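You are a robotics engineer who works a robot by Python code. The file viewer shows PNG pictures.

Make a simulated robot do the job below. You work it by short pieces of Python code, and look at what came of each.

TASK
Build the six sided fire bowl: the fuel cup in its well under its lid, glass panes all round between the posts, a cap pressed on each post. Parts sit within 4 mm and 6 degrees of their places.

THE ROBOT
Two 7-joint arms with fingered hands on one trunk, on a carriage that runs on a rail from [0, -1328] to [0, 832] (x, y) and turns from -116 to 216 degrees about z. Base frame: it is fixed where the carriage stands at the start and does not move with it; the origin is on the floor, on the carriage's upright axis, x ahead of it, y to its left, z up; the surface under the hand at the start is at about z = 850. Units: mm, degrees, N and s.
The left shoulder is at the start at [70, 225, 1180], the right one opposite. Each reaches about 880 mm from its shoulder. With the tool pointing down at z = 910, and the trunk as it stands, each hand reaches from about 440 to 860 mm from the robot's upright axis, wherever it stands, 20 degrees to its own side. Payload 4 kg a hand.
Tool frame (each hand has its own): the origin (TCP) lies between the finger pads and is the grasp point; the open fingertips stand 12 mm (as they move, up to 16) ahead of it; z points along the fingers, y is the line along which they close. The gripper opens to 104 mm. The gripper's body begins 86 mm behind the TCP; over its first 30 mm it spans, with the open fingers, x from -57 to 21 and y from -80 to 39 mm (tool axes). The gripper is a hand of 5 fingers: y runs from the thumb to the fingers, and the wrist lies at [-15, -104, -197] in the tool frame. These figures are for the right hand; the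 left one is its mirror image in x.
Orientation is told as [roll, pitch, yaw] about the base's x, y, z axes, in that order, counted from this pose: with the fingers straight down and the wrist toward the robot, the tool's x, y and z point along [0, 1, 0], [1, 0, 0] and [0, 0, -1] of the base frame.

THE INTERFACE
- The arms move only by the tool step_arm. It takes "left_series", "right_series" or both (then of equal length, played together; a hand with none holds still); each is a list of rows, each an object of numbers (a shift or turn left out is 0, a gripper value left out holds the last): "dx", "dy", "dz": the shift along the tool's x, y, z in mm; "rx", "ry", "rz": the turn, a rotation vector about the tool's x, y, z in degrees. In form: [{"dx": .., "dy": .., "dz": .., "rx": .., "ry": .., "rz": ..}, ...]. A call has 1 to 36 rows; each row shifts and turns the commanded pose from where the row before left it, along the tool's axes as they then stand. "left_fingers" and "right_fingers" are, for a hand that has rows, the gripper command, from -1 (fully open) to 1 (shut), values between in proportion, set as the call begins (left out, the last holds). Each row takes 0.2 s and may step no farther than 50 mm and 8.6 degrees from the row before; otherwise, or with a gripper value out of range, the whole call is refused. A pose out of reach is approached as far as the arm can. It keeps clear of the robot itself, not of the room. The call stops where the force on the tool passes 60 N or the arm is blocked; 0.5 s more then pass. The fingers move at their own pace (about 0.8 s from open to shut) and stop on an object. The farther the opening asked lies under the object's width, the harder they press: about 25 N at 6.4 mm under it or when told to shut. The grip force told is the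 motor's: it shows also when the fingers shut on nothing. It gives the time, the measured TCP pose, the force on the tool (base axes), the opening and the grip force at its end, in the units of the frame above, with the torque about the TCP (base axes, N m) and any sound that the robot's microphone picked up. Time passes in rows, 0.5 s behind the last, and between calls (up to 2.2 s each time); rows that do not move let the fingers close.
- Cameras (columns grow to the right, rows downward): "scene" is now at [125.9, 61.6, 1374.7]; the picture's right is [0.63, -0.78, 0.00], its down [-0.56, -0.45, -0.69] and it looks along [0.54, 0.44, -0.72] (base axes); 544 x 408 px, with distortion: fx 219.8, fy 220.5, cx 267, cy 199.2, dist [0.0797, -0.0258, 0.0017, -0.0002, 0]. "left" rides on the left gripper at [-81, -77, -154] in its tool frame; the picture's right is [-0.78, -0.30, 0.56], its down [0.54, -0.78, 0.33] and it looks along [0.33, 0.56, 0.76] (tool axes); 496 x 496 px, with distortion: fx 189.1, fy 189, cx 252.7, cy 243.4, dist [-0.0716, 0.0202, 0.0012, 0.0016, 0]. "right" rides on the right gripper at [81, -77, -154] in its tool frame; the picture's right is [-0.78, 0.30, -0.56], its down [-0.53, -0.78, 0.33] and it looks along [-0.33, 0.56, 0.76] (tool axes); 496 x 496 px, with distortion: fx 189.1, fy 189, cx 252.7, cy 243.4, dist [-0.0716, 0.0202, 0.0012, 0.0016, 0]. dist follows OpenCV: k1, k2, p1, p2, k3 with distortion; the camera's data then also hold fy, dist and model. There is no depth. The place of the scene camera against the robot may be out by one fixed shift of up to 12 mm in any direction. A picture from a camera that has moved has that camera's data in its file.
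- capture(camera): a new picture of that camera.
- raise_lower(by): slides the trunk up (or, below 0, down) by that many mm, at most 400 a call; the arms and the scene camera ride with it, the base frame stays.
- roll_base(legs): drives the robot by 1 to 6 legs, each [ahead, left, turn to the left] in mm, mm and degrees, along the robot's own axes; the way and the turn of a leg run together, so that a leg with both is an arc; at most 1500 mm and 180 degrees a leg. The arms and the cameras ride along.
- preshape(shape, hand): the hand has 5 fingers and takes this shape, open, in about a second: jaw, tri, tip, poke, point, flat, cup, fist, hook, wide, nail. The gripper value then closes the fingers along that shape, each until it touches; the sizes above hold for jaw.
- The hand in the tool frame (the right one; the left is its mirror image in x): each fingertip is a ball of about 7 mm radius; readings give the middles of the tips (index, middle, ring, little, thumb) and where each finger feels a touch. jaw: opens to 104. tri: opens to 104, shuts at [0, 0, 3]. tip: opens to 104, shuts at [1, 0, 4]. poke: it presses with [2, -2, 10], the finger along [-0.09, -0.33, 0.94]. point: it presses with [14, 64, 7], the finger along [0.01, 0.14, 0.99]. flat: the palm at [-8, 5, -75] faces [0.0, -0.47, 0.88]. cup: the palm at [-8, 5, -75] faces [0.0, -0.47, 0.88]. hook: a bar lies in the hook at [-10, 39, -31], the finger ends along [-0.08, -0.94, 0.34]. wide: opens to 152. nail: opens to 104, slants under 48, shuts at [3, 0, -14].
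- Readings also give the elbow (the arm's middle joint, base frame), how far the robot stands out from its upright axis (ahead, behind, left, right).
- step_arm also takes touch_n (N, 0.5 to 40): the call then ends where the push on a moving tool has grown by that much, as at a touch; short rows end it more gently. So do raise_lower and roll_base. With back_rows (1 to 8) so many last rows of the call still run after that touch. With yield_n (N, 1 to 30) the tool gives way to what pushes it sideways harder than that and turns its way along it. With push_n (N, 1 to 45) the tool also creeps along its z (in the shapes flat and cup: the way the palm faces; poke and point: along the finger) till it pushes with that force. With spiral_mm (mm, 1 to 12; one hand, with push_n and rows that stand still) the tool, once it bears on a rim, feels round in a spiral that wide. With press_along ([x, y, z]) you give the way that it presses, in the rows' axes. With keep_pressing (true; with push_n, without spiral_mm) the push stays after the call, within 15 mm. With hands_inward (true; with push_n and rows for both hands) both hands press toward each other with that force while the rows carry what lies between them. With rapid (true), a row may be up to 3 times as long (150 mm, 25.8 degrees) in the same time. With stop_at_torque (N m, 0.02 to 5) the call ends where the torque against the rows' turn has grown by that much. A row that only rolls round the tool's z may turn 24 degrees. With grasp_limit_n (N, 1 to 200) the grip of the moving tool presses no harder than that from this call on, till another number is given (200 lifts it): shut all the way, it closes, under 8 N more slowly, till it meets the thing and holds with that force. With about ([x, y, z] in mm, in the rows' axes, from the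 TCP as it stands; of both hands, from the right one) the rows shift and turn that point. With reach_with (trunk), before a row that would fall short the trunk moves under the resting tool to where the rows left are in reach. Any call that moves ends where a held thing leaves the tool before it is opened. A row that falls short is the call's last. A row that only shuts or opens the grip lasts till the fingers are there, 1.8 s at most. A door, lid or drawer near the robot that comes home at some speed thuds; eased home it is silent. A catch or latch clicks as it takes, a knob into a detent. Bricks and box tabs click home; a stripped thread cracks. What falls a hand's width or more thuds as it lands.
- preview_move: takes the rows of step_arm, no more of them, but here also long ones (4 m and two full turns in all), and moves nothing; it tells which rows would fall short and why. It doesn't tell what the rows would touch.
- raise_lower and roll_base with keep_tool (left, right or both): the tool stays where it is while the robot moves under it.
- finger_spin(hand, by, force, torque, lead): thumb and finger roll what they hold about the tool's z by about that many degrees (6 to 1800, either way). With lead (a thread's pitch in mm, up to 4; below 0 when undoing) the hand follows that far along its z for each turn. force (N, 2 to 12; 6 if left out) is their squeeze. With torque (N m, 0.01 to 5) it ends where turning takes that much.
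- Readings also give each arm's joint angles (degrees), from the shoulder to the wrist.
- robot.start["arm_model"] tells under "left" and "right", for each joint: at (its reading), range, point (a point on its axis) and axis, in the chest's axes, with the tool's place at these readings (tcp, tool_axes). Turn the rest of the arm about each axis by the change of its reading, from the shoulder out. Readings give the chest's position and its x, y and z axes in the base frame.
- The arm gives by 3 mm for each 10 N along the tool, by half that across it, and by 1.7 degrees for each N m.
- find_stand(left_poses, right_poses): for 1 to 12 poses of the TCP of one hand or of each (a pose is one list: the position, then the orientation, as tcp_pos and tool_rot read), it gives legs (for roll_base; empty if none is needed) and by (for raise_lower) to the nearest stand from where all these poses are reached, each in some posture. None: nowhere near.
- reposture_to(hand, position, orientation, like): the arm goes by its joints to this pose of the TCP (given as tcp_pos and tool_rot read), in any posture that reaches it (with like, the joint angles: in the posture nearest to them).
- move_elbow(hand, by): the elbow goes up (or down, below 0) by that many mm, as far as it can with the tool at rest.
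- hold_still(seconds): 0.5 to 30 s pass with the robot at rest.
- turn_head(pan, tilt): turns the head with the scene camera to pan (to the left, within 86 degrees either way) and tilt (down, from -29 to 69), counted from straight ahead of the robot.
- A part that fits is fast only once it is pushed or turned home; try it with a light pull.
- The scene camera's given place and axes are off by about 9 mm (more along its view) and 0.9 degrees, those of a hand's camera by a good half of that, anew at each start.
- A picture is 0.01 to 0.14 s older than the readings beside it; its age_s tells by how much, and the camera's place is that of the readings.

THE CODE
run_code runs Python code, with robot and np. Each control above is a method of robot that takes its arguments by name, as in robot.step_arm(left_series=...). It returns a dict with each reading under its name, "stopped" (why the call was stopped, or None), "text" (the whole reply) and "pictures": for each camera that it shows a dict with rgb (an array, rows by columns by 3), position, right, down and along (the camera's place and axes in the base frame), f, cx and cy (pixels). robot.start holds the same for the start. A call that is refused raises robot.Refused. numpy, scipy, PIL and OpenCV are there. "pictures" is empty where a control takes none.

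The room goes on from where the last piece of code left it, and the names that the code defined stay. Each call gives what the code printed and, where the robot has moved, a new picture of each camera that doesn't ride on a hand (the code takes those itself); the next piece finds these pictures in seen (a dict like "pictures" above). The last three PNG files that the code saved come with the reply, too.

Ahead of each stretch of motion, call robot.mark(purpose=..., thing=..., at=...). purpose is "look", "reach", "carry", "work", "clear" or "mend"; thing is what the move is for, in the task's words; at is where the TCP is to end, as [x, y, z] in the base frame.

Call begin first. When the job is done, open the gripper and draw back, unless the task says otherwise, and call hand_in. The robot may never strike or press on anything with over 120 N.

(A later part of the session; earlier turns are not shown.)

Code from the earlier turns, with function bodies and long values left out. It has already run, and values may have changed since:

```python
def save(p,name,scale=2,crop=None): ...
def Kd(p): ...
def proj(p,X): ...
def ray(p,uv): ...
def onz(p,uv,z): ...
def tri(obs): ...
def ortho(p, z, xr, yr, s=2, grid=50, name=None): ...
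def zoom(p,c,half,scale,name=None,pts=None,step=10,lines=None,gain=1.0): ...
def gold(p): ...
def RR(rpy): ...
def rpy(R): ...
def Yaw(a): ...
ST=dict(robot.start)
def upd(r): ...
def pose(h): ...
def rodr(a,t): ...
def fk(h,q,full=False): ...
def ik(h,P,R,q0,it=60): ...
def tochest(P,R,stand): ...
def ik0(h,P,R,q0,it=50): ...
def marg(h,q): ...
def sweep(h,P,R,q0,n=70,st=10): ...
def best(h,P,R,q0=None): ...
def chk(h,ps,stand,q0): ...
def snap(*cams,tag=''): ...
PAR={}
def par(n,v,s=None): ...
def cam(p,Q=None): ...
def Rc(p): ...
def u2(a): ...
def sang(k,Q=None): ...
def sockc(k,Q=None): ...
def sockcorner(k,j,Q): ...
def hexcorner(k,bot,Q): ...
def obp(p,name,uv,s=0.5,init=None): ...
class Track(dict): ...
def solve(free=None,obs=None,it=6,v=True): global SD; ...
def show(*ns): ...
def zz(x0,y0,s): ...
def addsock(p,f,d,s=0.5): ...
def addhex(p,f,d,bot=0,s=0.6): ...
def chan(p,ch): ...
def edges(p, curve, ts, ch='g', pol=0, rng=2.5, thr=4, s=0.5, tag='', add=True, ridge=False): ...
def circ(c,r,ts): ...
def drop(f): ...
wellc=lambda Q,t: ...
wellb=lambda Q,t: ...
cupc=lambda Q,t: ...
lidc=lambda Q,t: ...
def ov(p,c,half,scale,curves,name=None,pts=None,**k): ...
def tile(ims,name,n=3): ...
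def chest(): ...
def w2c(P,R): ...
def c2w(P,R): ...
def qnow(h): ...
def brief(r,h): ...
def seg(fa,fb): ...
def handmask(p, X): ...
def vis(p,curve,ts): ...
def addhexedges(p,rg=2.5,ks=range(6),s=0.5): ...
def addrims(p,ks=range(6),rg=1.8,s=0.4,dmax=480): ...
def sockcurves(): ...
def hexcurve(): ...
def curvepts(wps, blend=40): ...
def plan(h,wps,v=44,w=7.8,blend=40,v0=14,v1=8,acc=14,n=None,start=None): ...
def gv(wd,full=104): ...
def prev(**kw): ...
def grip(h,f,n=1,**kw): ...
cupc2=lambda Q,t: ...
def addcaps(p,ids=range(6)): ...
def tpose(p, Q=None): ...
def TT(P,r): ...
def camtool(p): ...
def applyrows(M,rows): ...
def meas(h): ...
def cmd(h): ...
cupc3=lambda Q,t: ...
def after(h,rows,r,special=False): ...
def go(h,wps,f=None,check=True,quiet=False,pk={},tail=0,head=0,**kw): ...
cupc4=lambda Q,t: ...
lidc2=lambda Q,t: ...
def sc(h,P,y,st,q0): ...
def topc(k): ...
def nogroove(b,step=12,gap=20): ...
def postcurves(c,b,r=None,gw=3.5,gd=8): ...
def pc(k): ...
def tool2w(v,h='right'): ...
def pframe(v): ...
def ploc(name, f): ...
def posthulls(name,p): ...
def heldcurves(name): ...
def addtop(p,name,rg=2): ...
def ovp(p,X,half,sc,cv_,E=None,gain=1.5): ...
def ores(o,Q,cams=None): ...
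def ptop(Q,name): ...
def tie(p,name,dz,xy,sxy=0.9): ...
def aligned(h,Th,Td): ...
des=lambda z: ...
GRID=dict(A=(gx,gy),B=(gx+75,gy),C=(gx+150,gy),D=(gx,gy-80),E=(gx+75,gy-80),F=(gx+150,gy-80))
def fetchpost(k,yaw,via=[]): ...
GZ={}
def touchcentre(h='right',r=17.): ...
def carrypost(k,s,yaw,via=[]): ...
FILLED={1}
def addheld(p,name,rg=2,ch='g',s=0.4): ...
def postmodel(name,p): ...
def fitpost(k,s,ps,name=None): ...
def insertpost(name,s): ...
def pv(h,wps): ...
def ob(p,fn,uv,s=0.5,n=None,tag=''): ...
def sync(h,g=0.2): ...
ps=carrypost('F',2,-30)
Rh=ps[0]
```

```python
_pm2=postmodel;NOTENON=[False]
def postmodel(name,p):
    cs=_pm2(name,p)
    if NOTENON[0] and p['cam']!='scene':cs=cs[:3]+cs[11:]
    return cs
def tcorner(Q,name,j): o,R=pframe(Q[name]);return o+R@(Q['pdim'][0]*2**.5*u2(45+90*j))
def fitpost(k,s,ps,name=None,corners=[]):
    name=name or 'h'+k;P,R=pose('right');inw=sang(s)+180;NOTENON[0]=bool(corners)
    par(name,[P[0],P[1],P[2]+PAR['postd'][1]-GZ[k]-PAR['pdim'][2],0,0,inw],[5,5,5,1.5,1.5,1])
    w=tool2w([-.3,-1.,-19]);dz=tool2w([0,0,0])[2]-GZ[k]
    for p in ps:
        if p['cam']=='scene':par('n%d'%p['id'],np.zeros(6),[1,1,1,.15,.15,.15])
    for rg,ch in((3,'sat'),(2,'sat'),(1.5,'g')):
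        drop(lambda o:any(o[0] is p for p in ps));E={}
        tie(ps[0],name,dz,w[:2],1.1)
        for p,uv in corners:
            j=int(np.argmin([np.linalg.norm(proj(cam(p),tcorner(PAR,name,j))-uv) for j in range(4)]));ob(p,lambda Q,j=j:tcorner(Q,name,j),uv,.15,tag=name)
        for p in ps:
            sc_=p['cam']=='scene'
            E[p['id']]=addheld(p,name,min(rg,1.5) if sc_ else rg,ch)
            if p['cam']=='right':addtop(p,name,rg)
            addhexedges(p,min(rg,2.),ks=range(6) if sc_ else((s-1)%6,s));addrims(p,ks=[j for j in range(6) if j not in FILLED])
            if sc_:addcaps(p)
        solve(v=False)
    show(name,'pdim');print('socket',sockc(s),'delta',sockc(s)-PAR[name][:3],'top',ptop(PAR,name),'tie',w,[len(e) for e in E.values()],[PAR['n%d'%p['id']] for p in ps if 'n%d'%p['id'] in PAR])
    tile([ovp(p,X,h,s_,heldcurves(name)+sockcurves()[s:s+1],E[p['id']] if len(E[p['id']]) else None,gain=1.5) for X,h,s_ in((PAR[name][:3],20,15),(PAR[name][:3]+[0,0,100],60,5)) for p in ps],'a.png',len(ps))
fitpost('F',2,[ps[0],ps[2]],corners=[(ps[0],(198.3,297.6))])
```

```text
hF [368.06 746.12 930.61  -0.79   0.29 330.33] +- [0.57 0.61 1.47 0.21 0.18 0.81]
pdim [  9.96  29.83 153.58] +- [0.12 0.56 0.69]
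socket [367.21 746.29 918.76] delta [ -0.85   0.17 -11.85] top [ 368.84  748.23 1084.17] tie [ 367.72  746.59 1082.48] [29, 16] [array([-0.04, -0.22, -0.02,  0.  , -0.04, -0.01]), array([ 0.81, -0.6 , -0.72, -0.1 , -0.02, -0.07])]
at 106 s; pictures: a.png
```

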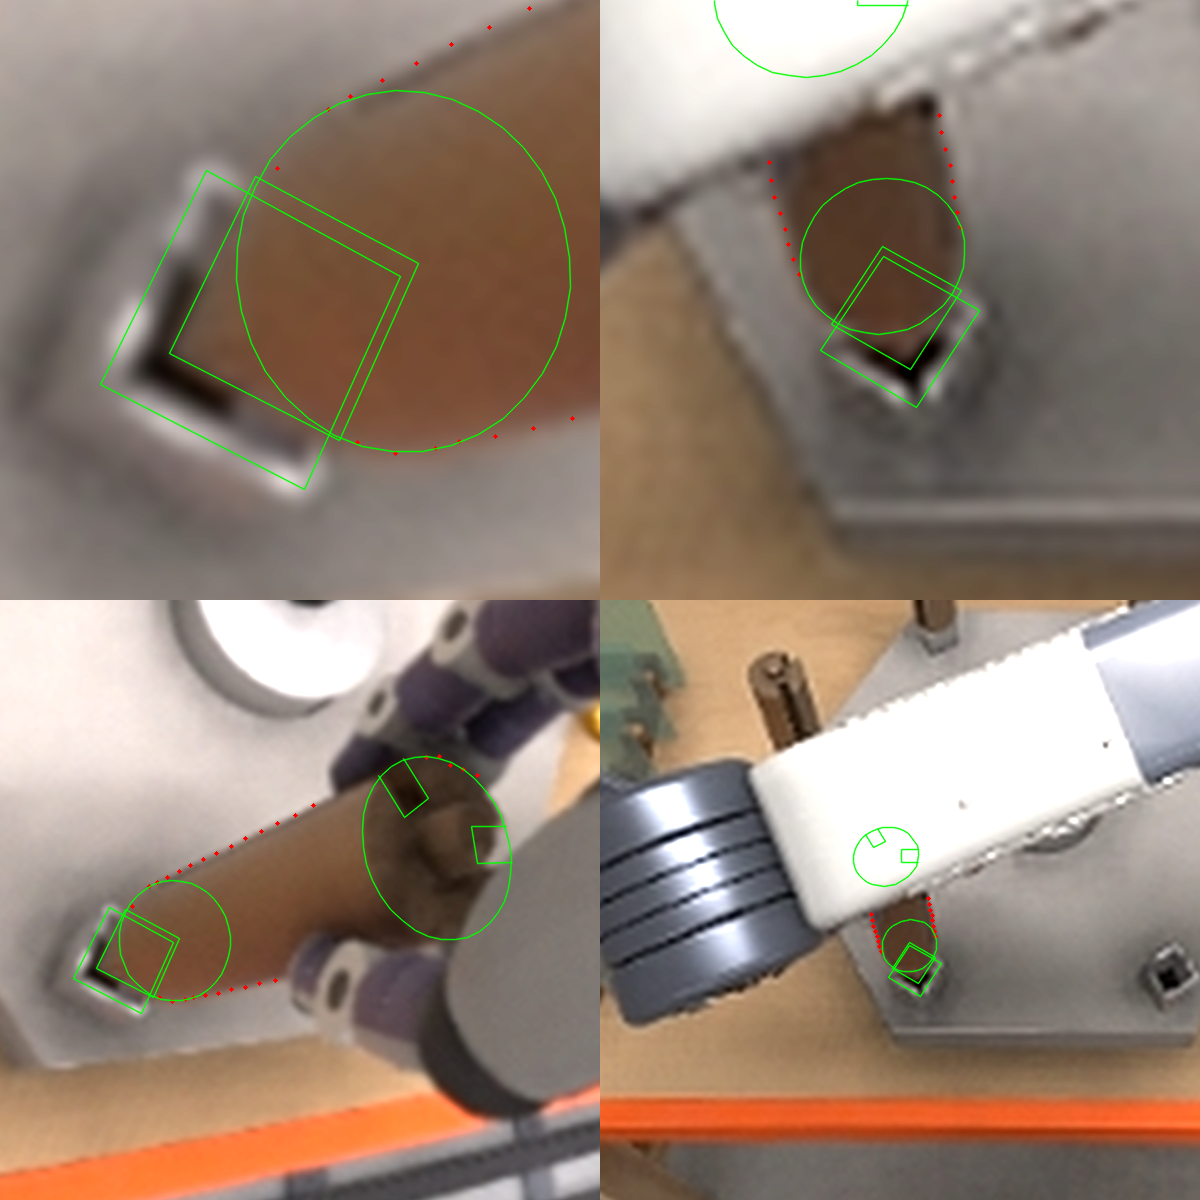

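```python
par('hF2',[368.25,745.65,929.3,-.55,.15,330.2])
r=insertpost('hF2',2)
if ST['right_tcp_pos'][2]<1026.5:
    FILLED.add(2);g=GRID['A'];c=sockc(4)
    if pv('right',[([368,746,1105],-30),([*g,1095],-60),([*g,990],-60),([*g,1105],-60),([*c[:2],1105],-60),([*c[:2],1020],-60)]):
        R22=fetchpost('A',-60)
        ov(R22,(235,290),(85,70),7,pc('A'),'a.png',gain=1.3)
```

```text
t 108.5 stop: stopped in row 11 (right hand): the force on the tool changed by as much as was asked; the commanded pose now lies on the row's line, as far along as the tool got | right [367.3, 745.9, 1022.3] [0.3, 0.1, -30.1] F [0.8, -0.9, -1.0] T [-0.07, -0.05, 0.01] w 21.2 g 24.9
    right_fingertips: [[8.4, 17.8, 3.8], [-9.4, 18.6, 3.8], [-26.2, -5.1, -66.4], [-36.8, -4.7, -70.0], [0.1, -21.7, 3.6]]
    right_touch: [[7.0, 14.8, 4.3], [-6.3, 14.0, 3.5], -, -, [1.4, -17.9, 2.9]]
    right_joint angles: [60.5, -2.0, -103.5, 103.9, -146.8, 114.0, -44.5]
    right joints allow a turn about the tool's z of: [270.0, -150.0]
    stopped in row 11 (right hand): the force on the tool changed by as much as was asked; the commanded pose now lies on the row's line, as far along as the tool got
    meas-cmd [0.56 0.4  0.  ] [-0.2   0.07  0.07]
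every row is in reach
t 114.4 stop: None | right [539.7, 344.3, 989.4] [-0.1, 0.0, -60.0] F [0.3, 0.8, 0.9] T [-0.01, 0.04, 0.01] w 58.2 g 0.0
    right_fingertips: [[7.8, 36.3, 4.7], [-8.6, 36.0, 4.6], [-25.7, -7.0, -55.6], [-36.8, -7.5, -62.0], [0.1, -36.6, 3.6]]
    right_joint angles: [82.3, 43.9, -122.1, 95.8, -134.9, 75.2, -48.3]
    right joints allow a turn about the tool's z of: [260.0, -80.0]
    meas-cmd [-1.    0.78 -0.6 ] [-0.05  0.09 -0.  ]
at 114 s; pictures: scene, a.png
```

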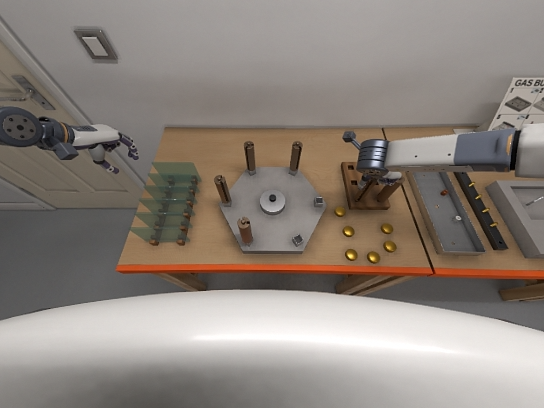

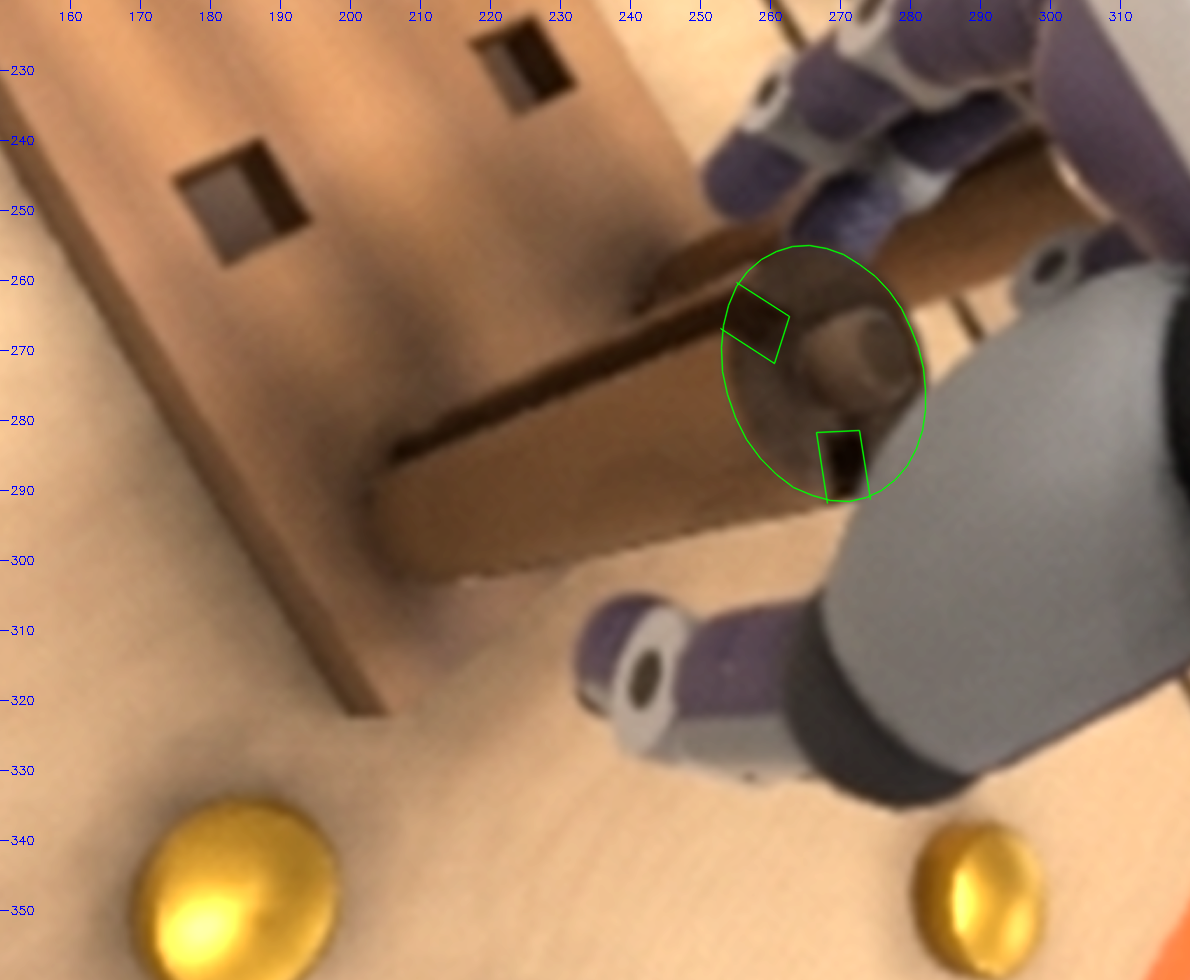

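```python
ps=carrypost('A',4,-60)
fitpost('A',4,[ps[0],ps[2]]);zoom(ps[0],(205,294),22,20,'b.png',gain=1.8,step=5);
```

```text
t 116.2 stop: None | right [539.5, 344.6, 989.9] [-0.1, -0.1, -60.0] F [0.2, -0.4, -0.6] T [0.0, 0.02, 0.02] w 27.1 g 17.7
    right_mean force: [-0.04, -0.17, 0.27]
    right_fingertips: [[8.2, 18.0, 4.5], [-8.6, 18.7, 4.5], [-25.3, -7.0, -56.7], [-35.4, -7.6, -63.5], [-0.2, -23.1, 3.3]]
    right_touch: [[6.7, 14.6, 4.1], [-6.9, 14.0, 3.9], -, -, [-0.6, -18.6, 3.0]]
    right_joint angles: [82.4, 43.9, -122.1, 95.9, -134.9, 75.3, -48.2]
    right joints allow a turn about the tool's z of: [260.0, -80.0]
t 118.9 stop: None | right [511.0, 499.7, 1062.7] [-0.1, -0.1, -60.0] F [0.2, -0.5, -1.2] T [-0.02, 0.03, -0.04] w 22.5 g 25.4
    right_fingertips: [[9.2, 16.8, 4.1], [-10.2, 18.3, 3.5], [-24.7, -4.5, -65.2], [-37.2, -5.0, -70.1], [0.0, -22.8, 2.7]]
    right_touch: [[8.1, 14.7, 4.2], [-7.8, 13.8, 4.6], -, -, [-1.7, -17.5, 3.8]]
    right_joint angles: [87.5, 28.4, -115.5, 105.7, -123.1, 94.5, -36.3]
    right joints allow a turn about the tool's z of: [240.0, -100.0]
    meas-cmd [ 0.7   1.34 -0.3 ] [-0.14  0.04 -0.  ]
hA [507.68 498.7  929.61  -0.19   0.06 450.14] +- [0.56 0.79 1.43 0.32 0.24 0.88]
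pdim [  9.95  29.7  153.85] +- [0.11 0.55 0.68]
socket [510.03 498.84 918.72] delta [  2.35   0.14 -10.88] top [ 507.85  499.21 1083.45] tie [ 509.97  499.91 1081.82] [25, 34] [array([ 0.39,  1.08,  0.02,  0.06,  0.03, -0.01]), array([-0.06, -0.72, -0.15, -0.08, -0.01, -0.04])]
at 119 s; pictures: scene, a.png, b.png
```

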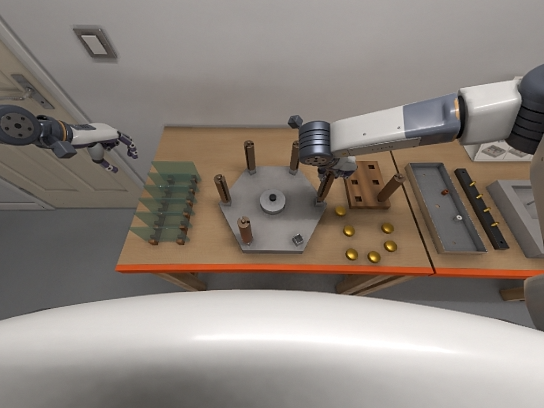

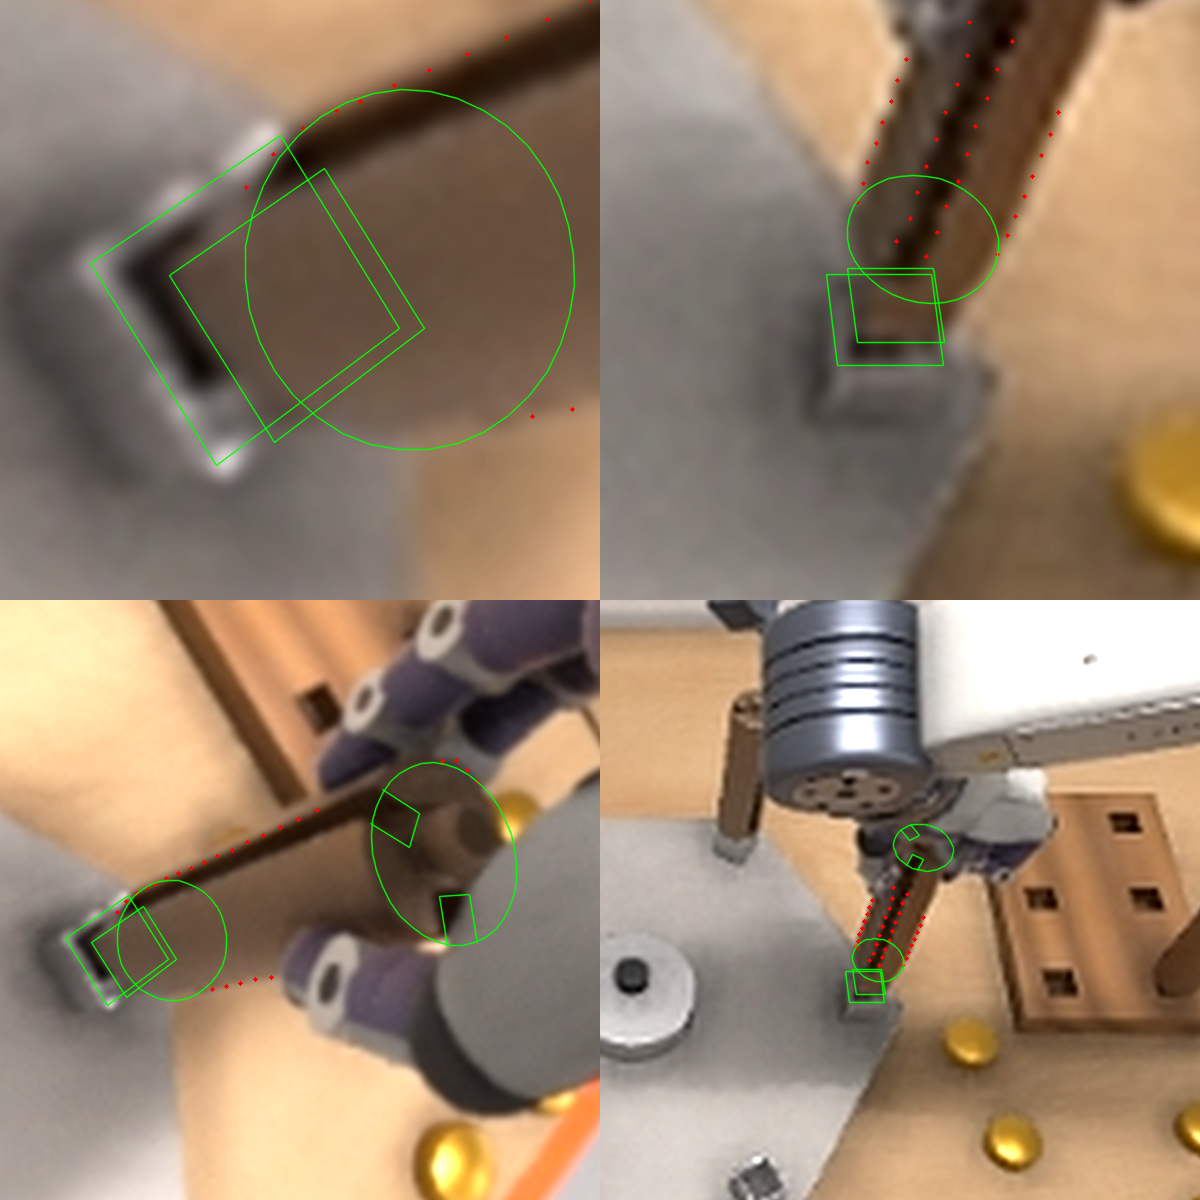

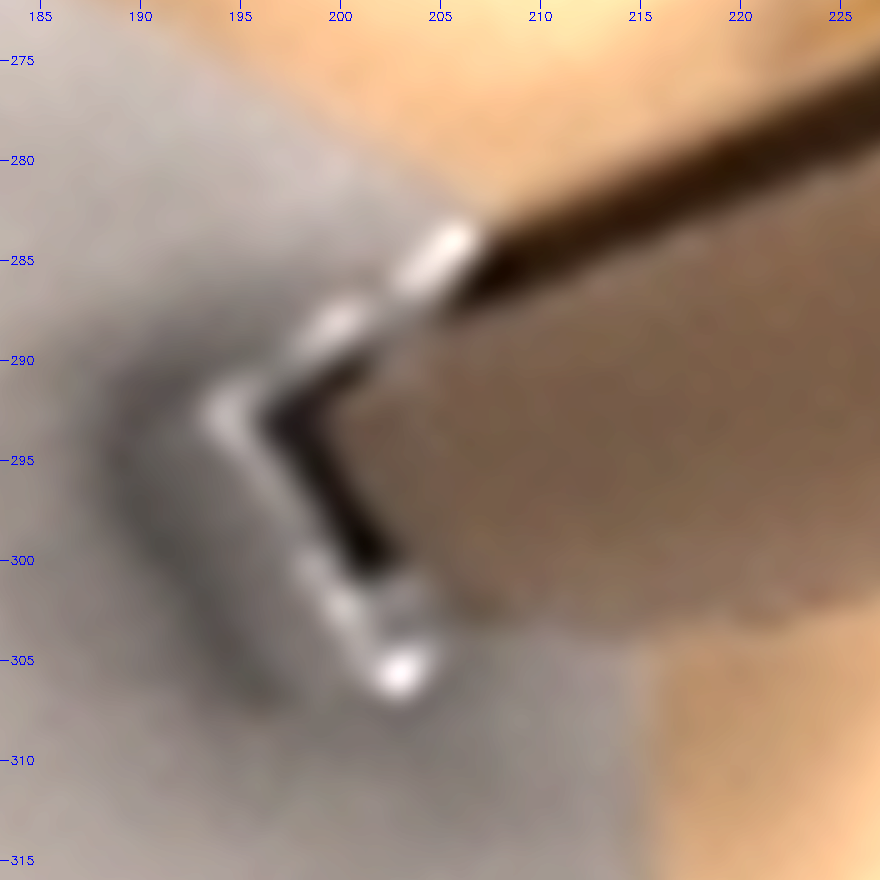

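```python
fitpost('A',4,[ps[0],ps[2]],corners=[(ps[0],(198.6,293.0))])
addsock(ps[0],lambda a:a,{4:[(194.1,292.7),(202.7,305.8),(206.5,283.9)]},.25);solve(v=False)
show('hA');print(sockc(4)-PAR['hA'][:3],ptop(PAR,'hA'))
ov(ps[0],(205,294),22,20,heldcurves('hA')+sockcurves()[4:5],'a.png',gain=1.8,step=5);
```

```text
hA [508.22 499.32 929.52   0.12  -0.31 449.48] +- [0.5  0.54 1.42 0.21 0.18 0.82]
pdim [ 10.01  29.75 153.9 ] +- [0.11 0.55 0.67]
socket [510.03 498.85 918.75] delta [  1.81  -0.48 -10.77] top [ 507.37  499.   1083.42] tie [ 509.97  499.91 1081.82] [24, 34] [array([ 0.35,  1.06, -0.01,  0.06,  0.04, -0.01]), array([-0.02, -0.6 , -0.16, -0.08, -0.01, -0.02])]
hA [508.23 499.36 929.5    0.13  -0.32 449.49] +- [0.48 0.54 1.42 0.21 0.18 0.82]
[  1.79  -0.52 -10.74] [ 507.38  499.02 1083.4 ]
at 119 s; pictures: a.png
```

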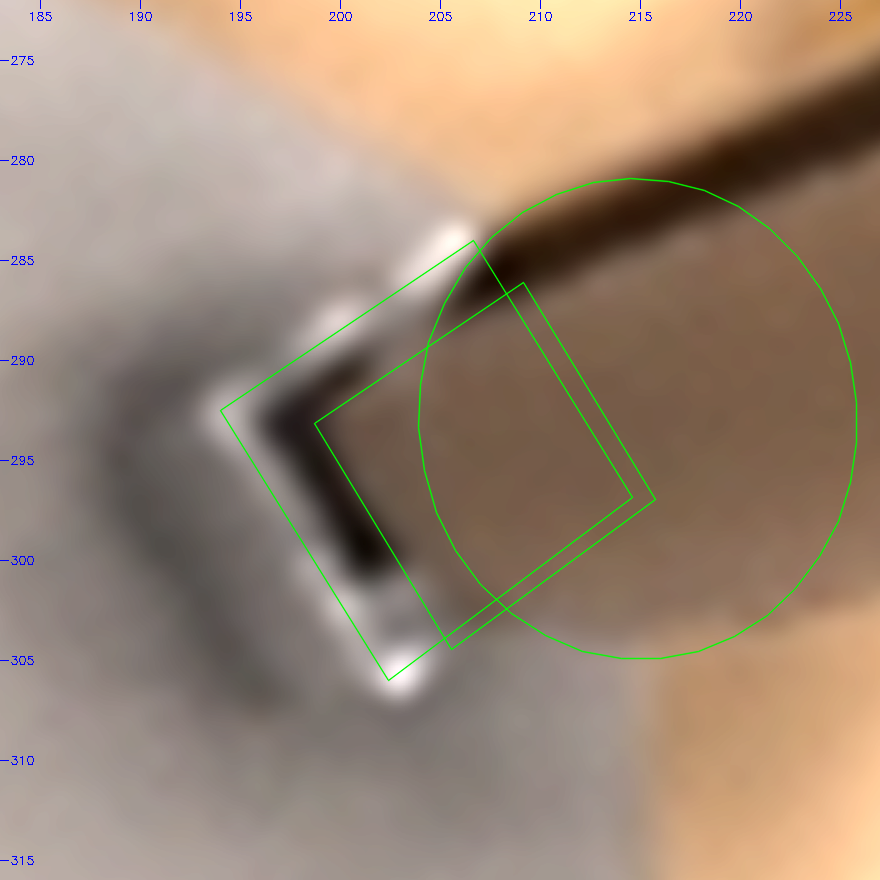

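```python
par('hA2',[508.15,499.1,928.8,0.1,-.15,449.8])
r=insertpost('hA2',4)
if ST['right_tcp_pos'][2]<1026.5:
    FILLED.add(4);g=GRID['D'];c=sockc(3)
    if pv('right',[([510,499,1105],-60),([*g,1095],-60),([*g,990],-60),([*g,1105],-60),([420,430,1105],-45),([*c[:2],1105],-30),([*c[:2],1020],-30)]):
        R23=fetchpost('D',-60)
        ov(R23,(235,290),(85,70),7,pc('D'),'a.png',gain=1.3)
```

```text
t 120.5 stop: stopped in row 5 (right hand): the force on the tool changed by as much as was asked; the commanded pose now lies on the row's line, as far along as the tool got | right [514.1, 498.2, 1047.9] [-0.1, 0.1, -60.0] F [-0.6, 0.8, -2.0] T [0.05, 0.04, -0.01] w 22.4 g 25.0
    right_fingertips: [[9.2, 17.1, 3.6], [-10.3, 17.6, 3.6], [-24.7, -4.5, -65.2], [-37.2, -5.0, -70.1], [0.0, -22.8, 2.7]]
    right_touch: [[7.5, 13.3, 4.0], [-8.8, 13.9, 2.8], -, -, [-0.9, -18.0, 2.7]]
    right_joint angles: [86.2, 27.8, -116.0, 103.9, -124.1, 93.2, -36.4]
    right joints allow a turn about the tool's z of: [240.0, -100.0]
    stopped in row 5 (right hand): the force on the tool changed by as much as was asked; the commanded pose now lies on the row's line, as far along as the tool got
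    meas-cmd [ 1.44 -0.41 -0.02] [ 0.16 -0.02 -0.19]
at 120 s; pictures: scene
```

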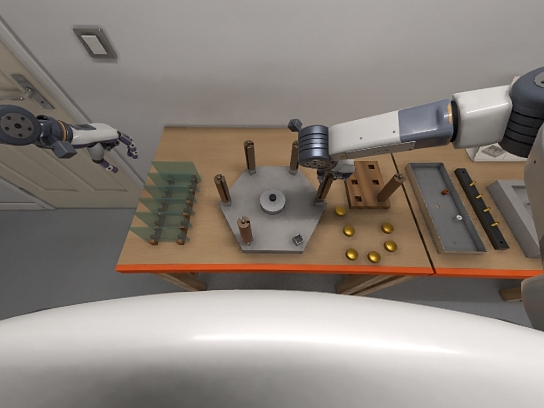

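```python
p1,p2,p3=snap('right','scene','left',tag='Astop')
tile([zoom(p1,(205,294),22,16,gain=1.8,step=5),zoom(ps[0],(205,294),22,16,gain=1.8,step=5),zoom(p1,(264,277),28,12.5,gain=2,step=5),zoom(ps[0],(264,277),28,12.5,gain=2,step=5)],'a.png',2)
tile([ovp(p2,sockc(4),20,15,sockcurves()[4:5]),ovp(p3,sockc(4),20,15,sockcurves()[4:5])],'b.png',2)
```

```text
at 120 s; pictures: a.png, b.png
```

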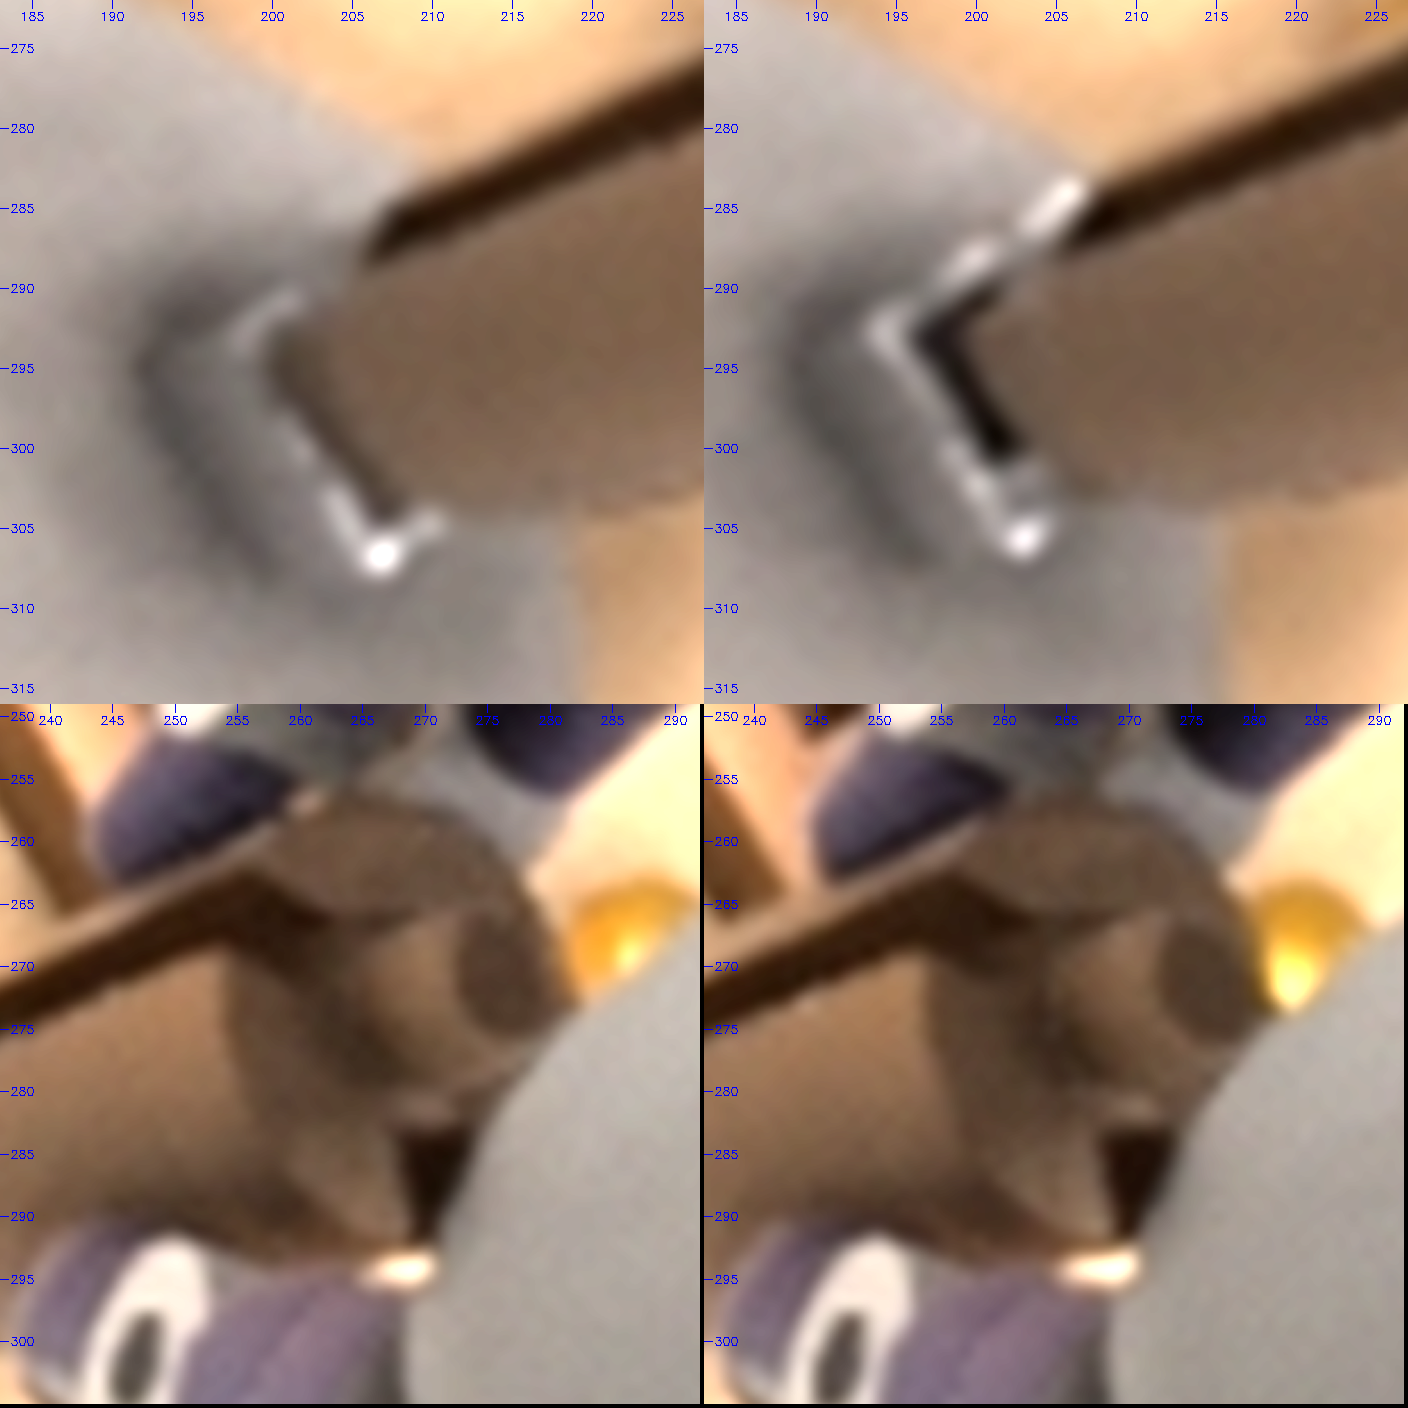

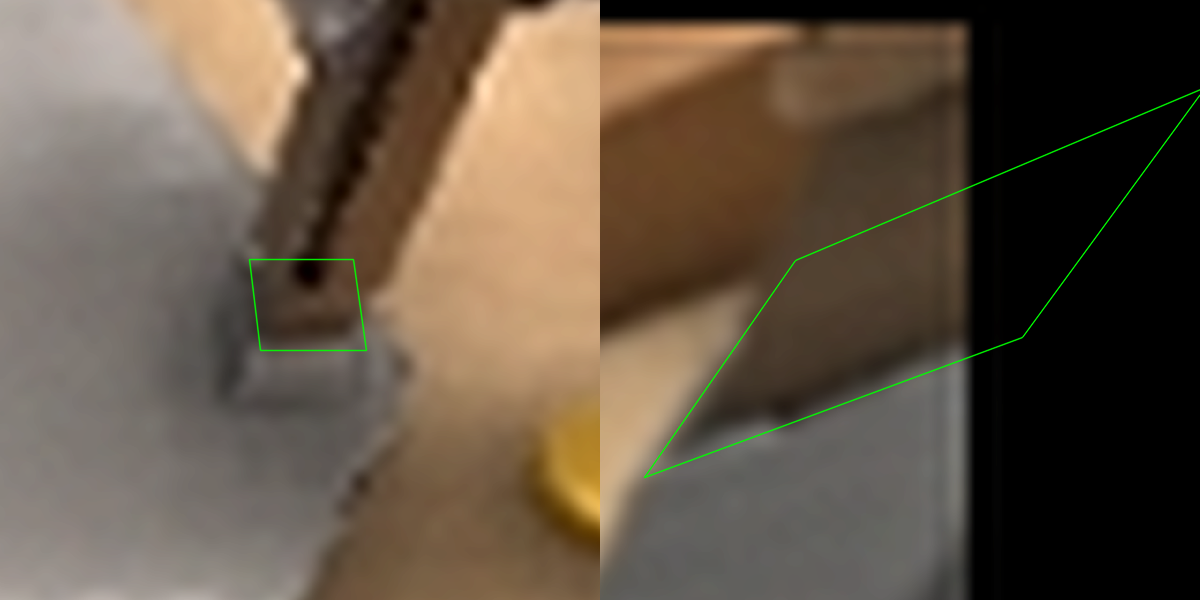

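```python
P,R=cmd('right')
r=go('right',[(P+[-1,0,-5],R),(P+[-1,0,-31],R)],pk=dict(v=5,v0=4,v1=3,acc=1,blend=1,w=1),touch_n=6)
if ST['right_tcp_pos'][2]<1026.5:
    FILLED.add(4);g=GRID['D'];c=sockc(3)
    if pv('right',[([510,499,1105],-60),([*g,1095],-60),([*g,990],-60),([*g,1105],-60),([420,430,1105],-45),([*c[:2],1105],-30),([*c[:2],1020],-30)]):
        R23=fetchpost('D',-60)
        ov(R23,(235,290),(85,70),7,pc('D'),'a.png',gain=1.3)
```

```text
t 122.7 stop: stopped in row 8 (right hand): the force on the tool changed by as much as was asked; the commanded pose now lies on the row's line, as far along as the tool got | right [512.2, 498.7, 1023.4] [0.0, 0.1, -60.0] F [0.1, -0.2, -0.1] T [0.0, 0.06, 0.02] w 22.6 g 24.9
    right_fingertips: [[7.5, 17.3, 3.5], [-10.3, 17.6, 3.6], [-24.7, -4.5, -65.2], [-37.2, -5.0, -70.1], [-0.2, -22.9, 2.4]]
    right_touch: [[6.7, 13.7, 3.8], [-8.8, 13.8, 2.2], -, -, [-1.1, -17.5, 3.7]]
    right_joint angles: [83.5, 26.7, -117.3, 101.6, -126.3, 91.4, -35.5]
    right joints allow a turn about the tool's z of: [240.0, -110.0]
    stopped in row 8 (right hand): the force on the tool changed by as much as was asked; the commanded pose now lies on the row's line, as far along as the tool got
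    meas-cmd [ 0.54  0.1  -0.  ] [ 0.21 -0.11 -0.19]
every row is in reach
t 128.1 stop: None | right [541.0, 262.4, 988.8] [-0.1, 0.1, -60.1] F [-0.7, -0.5, 0.5] T [-0.01, 0.03, 0.0] w 58.6 g 0.2
    right_fingertips: [[9.1, 36.5, 3.4], [-8.8, 36.2, 4.4], [-24.3, -7.0, -55.6], [-35.9, -7.7, -61.4], [0.2, -37.2, 2.2]]
    right_joint angles: [82.2, 53.1, -121.8, 93.0, -137.3, 68.0, -56.5]
    right joints allow a turn about the tool's z of: [270.0, -70.0]
    meas-cmd [ 0.3  -1.12 -1.2 ] [ 0.04  0.14 -0.1 ]
at 128 s; pictures: scene, a.png
```

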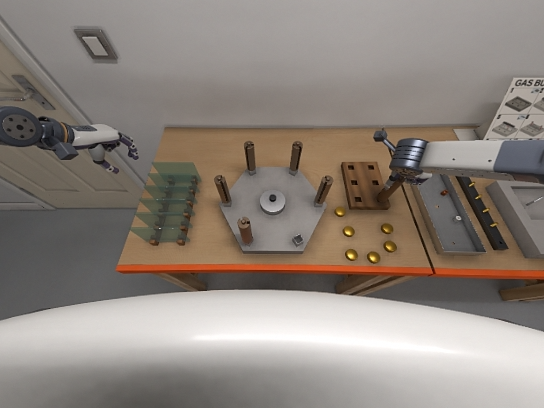

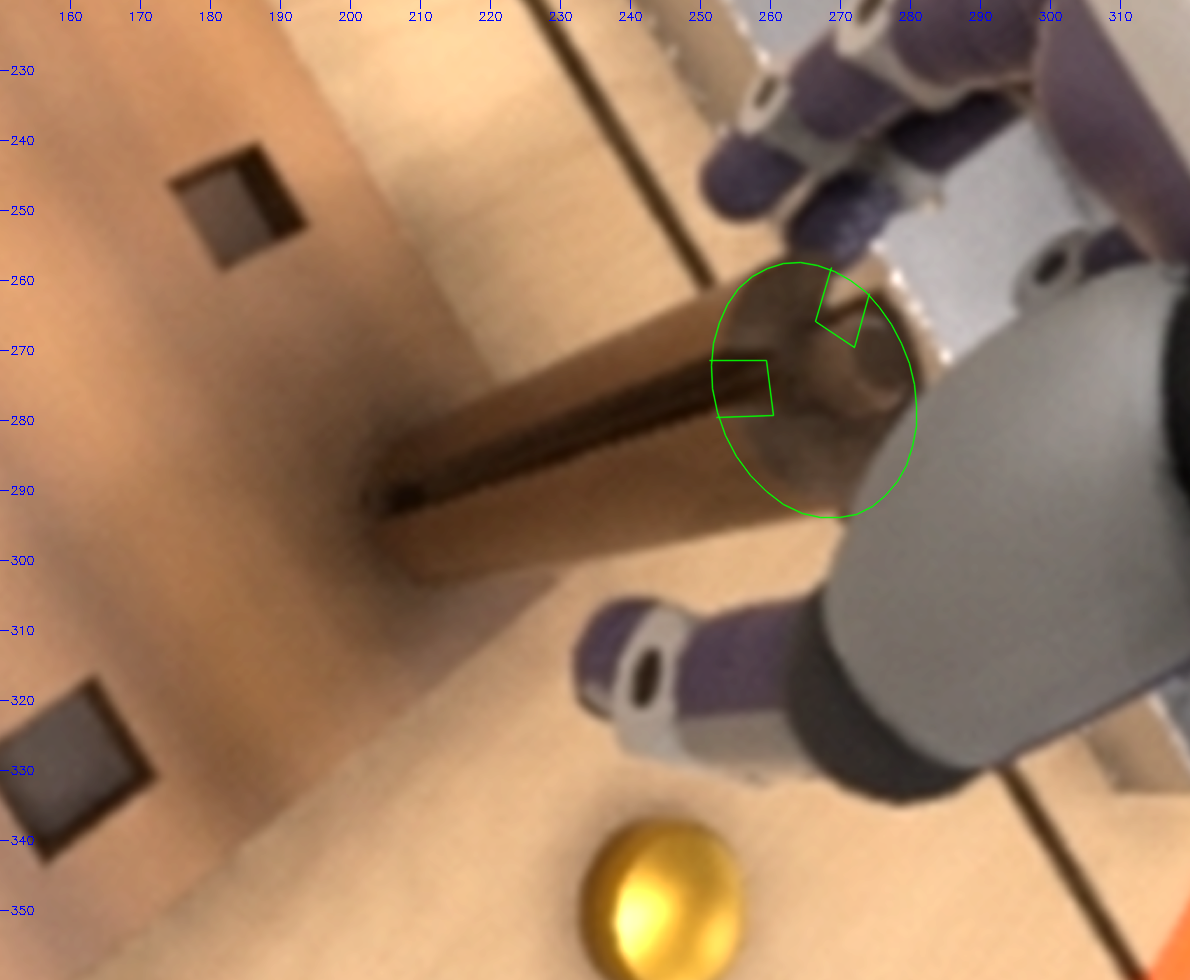

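```python
ps=carrypost('D',3,-30)
fitpost('D',3,[ps[0],ps[2]]);zoom(ps[0],(205,294),22,20,'b.png',gain=1.8,step=5);
```

```text
t 130.3 stop: None | right [541.1, 262.2, 988.9] [-0.1, 0.0, -60.1] F [-0.2, -0.3, 0.4] T [-0.02, -0.01, 0.04] w 21.2 g 24.9
    right_mean force: [-0.1, 0.03, 0.19]
    right_fingertips: [[8.3, 18.1, 3.1], [-9.2, 19.4, 4.2], [-25.3, -6.9, -62.4], [-35.5, -7.4, -66.4], [-0.2, -21.3, 2.6]]
    right_touch: [[6.3, 15.4, 4.1], [-8.0, 14.2, 3.3], -, -, [-0.4, -16.8, 2.4]]
    right_joint angles: [82.2, 53.1, -121.7, 93.0, -137.3, 68.0, -56.4]
    right joints allow a turn about the tool's z of: [270.0, -70.0]
t 133.8 stop: None | right [367.4, 582.7, 1063.0] [-0.1, -0.2, -29.9] F [-0.2, 1.0, -1.2] T [0.04, -0.02, -0.03] w 20.8 g 25.4
    right_fingertips: [[9.1, 18.5, 3.7], [-9.2, 19.4, 4.2], [-25.2, -3.8, -65.3], [-37.0, -5.9, -71.6], [-0.2, -21.3, 2.6]]
    right_touch: [[7.0, 13.1, 4.6], [-7.2, 15.3, 3.9], -, -, [-1.2, -17.5, 3.3]]
    right_joint angles: [85.9, 18.7, -122.4, 131.5, -135.4, 100.6, -29.6]
    right joints allow a turn about the tool's z of: [250.0, -50.0]
    meas-cmd [-0.33  1.66 -0.01] [-0.19 -0.12  0.1 ]
hD [365.98 584.97 928.92   1.56   0.06 390.33] +- [0.55 0.63 1.42 0.24 0.18 0.59]
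pdim [ 10.04  30.03 154.3 ] +- [0.1  0.54 0.65]
socket [367.27 581.39 919.02] delta [ 1.29 -3.59 -9.9 ] top [ 366.14  580.77 1083.16] tie [ 366.49  582.31 1082.  ] [53, 0] [array([-0.12,  0.77,  0.73, -0.  ,  0.02, -0.03]), array([ 0.44, -0.18, -0.23, -0.07,  0.  , -0.  ])]
at 134 s; pictures: scene, a.png, b.png
```

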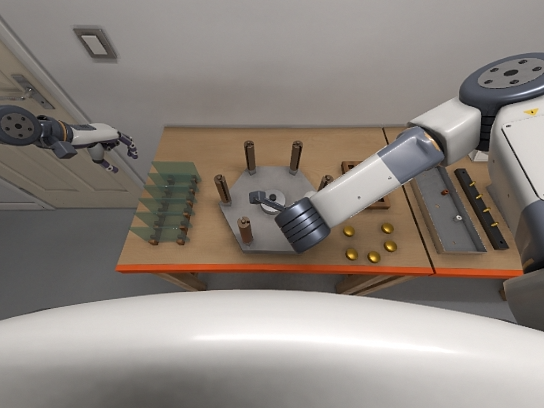

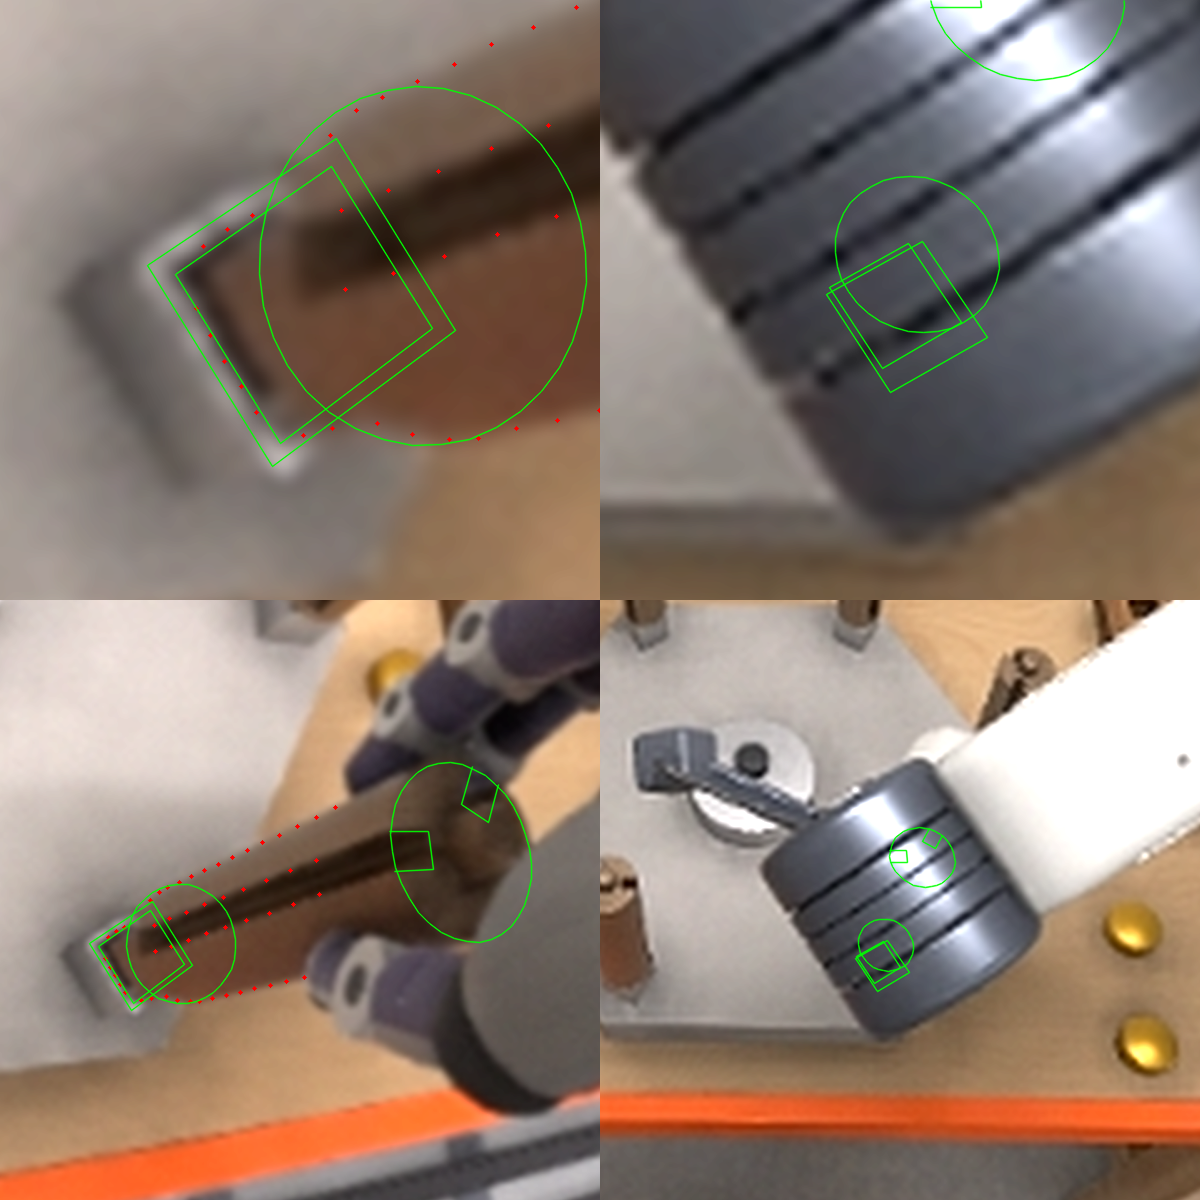

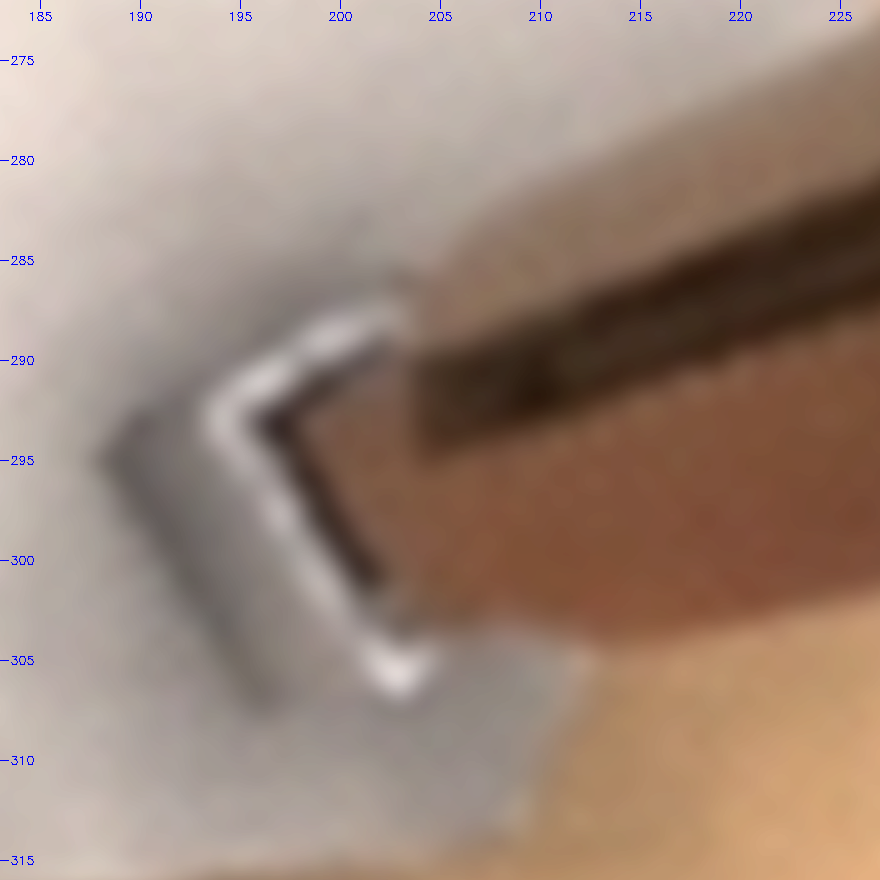

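```python
drop(lambda o:o[0] is ps[2])
fitpost('D',3,[ps[0]],corners=[(ps[0],(197.7,292.9))])
addsock(ps[0],lambda a:a,{3:[(193.9,292.6),(202.7,305.9)]},.25);solve(v=False)
show('hD');print(sockc(3)-PAR['hD'][:3],ptop(PAR,'hD'))
ov(ps[0],(205,294),22,20,heldcurves('hD')+sockcurves()[3:4],'a.png',gain=1.8,step=5);
```

```text
hD [366.24 581.95 929.48   0.23  -0.01 390.43] +- [0.54 0.6  1.4  0.23 0.17 0.54]
pdim [ 10.02  29.8  154.03] +- [0.11 0.54 0.65]
socket [367.26 581.4  918.8 ] delta [  1.02  -0.55 -10.68] top [ 366.22  581.33 1083.51] tie [ 366.49  582.31 1082.  ] [42] [array([-0.11,  0.56,  0.26,  0.01,  0.02, -0.04])]
hD [366.18 582.11 929.46   0.24  -0.01 390.42] +- [0.48 0.57 1.4  0.23 0.16 0.54]
[  1.09  -0.74 -10.64] [ 366.16  581.46 1083.49]
at 134 s; pictures: a.png
```

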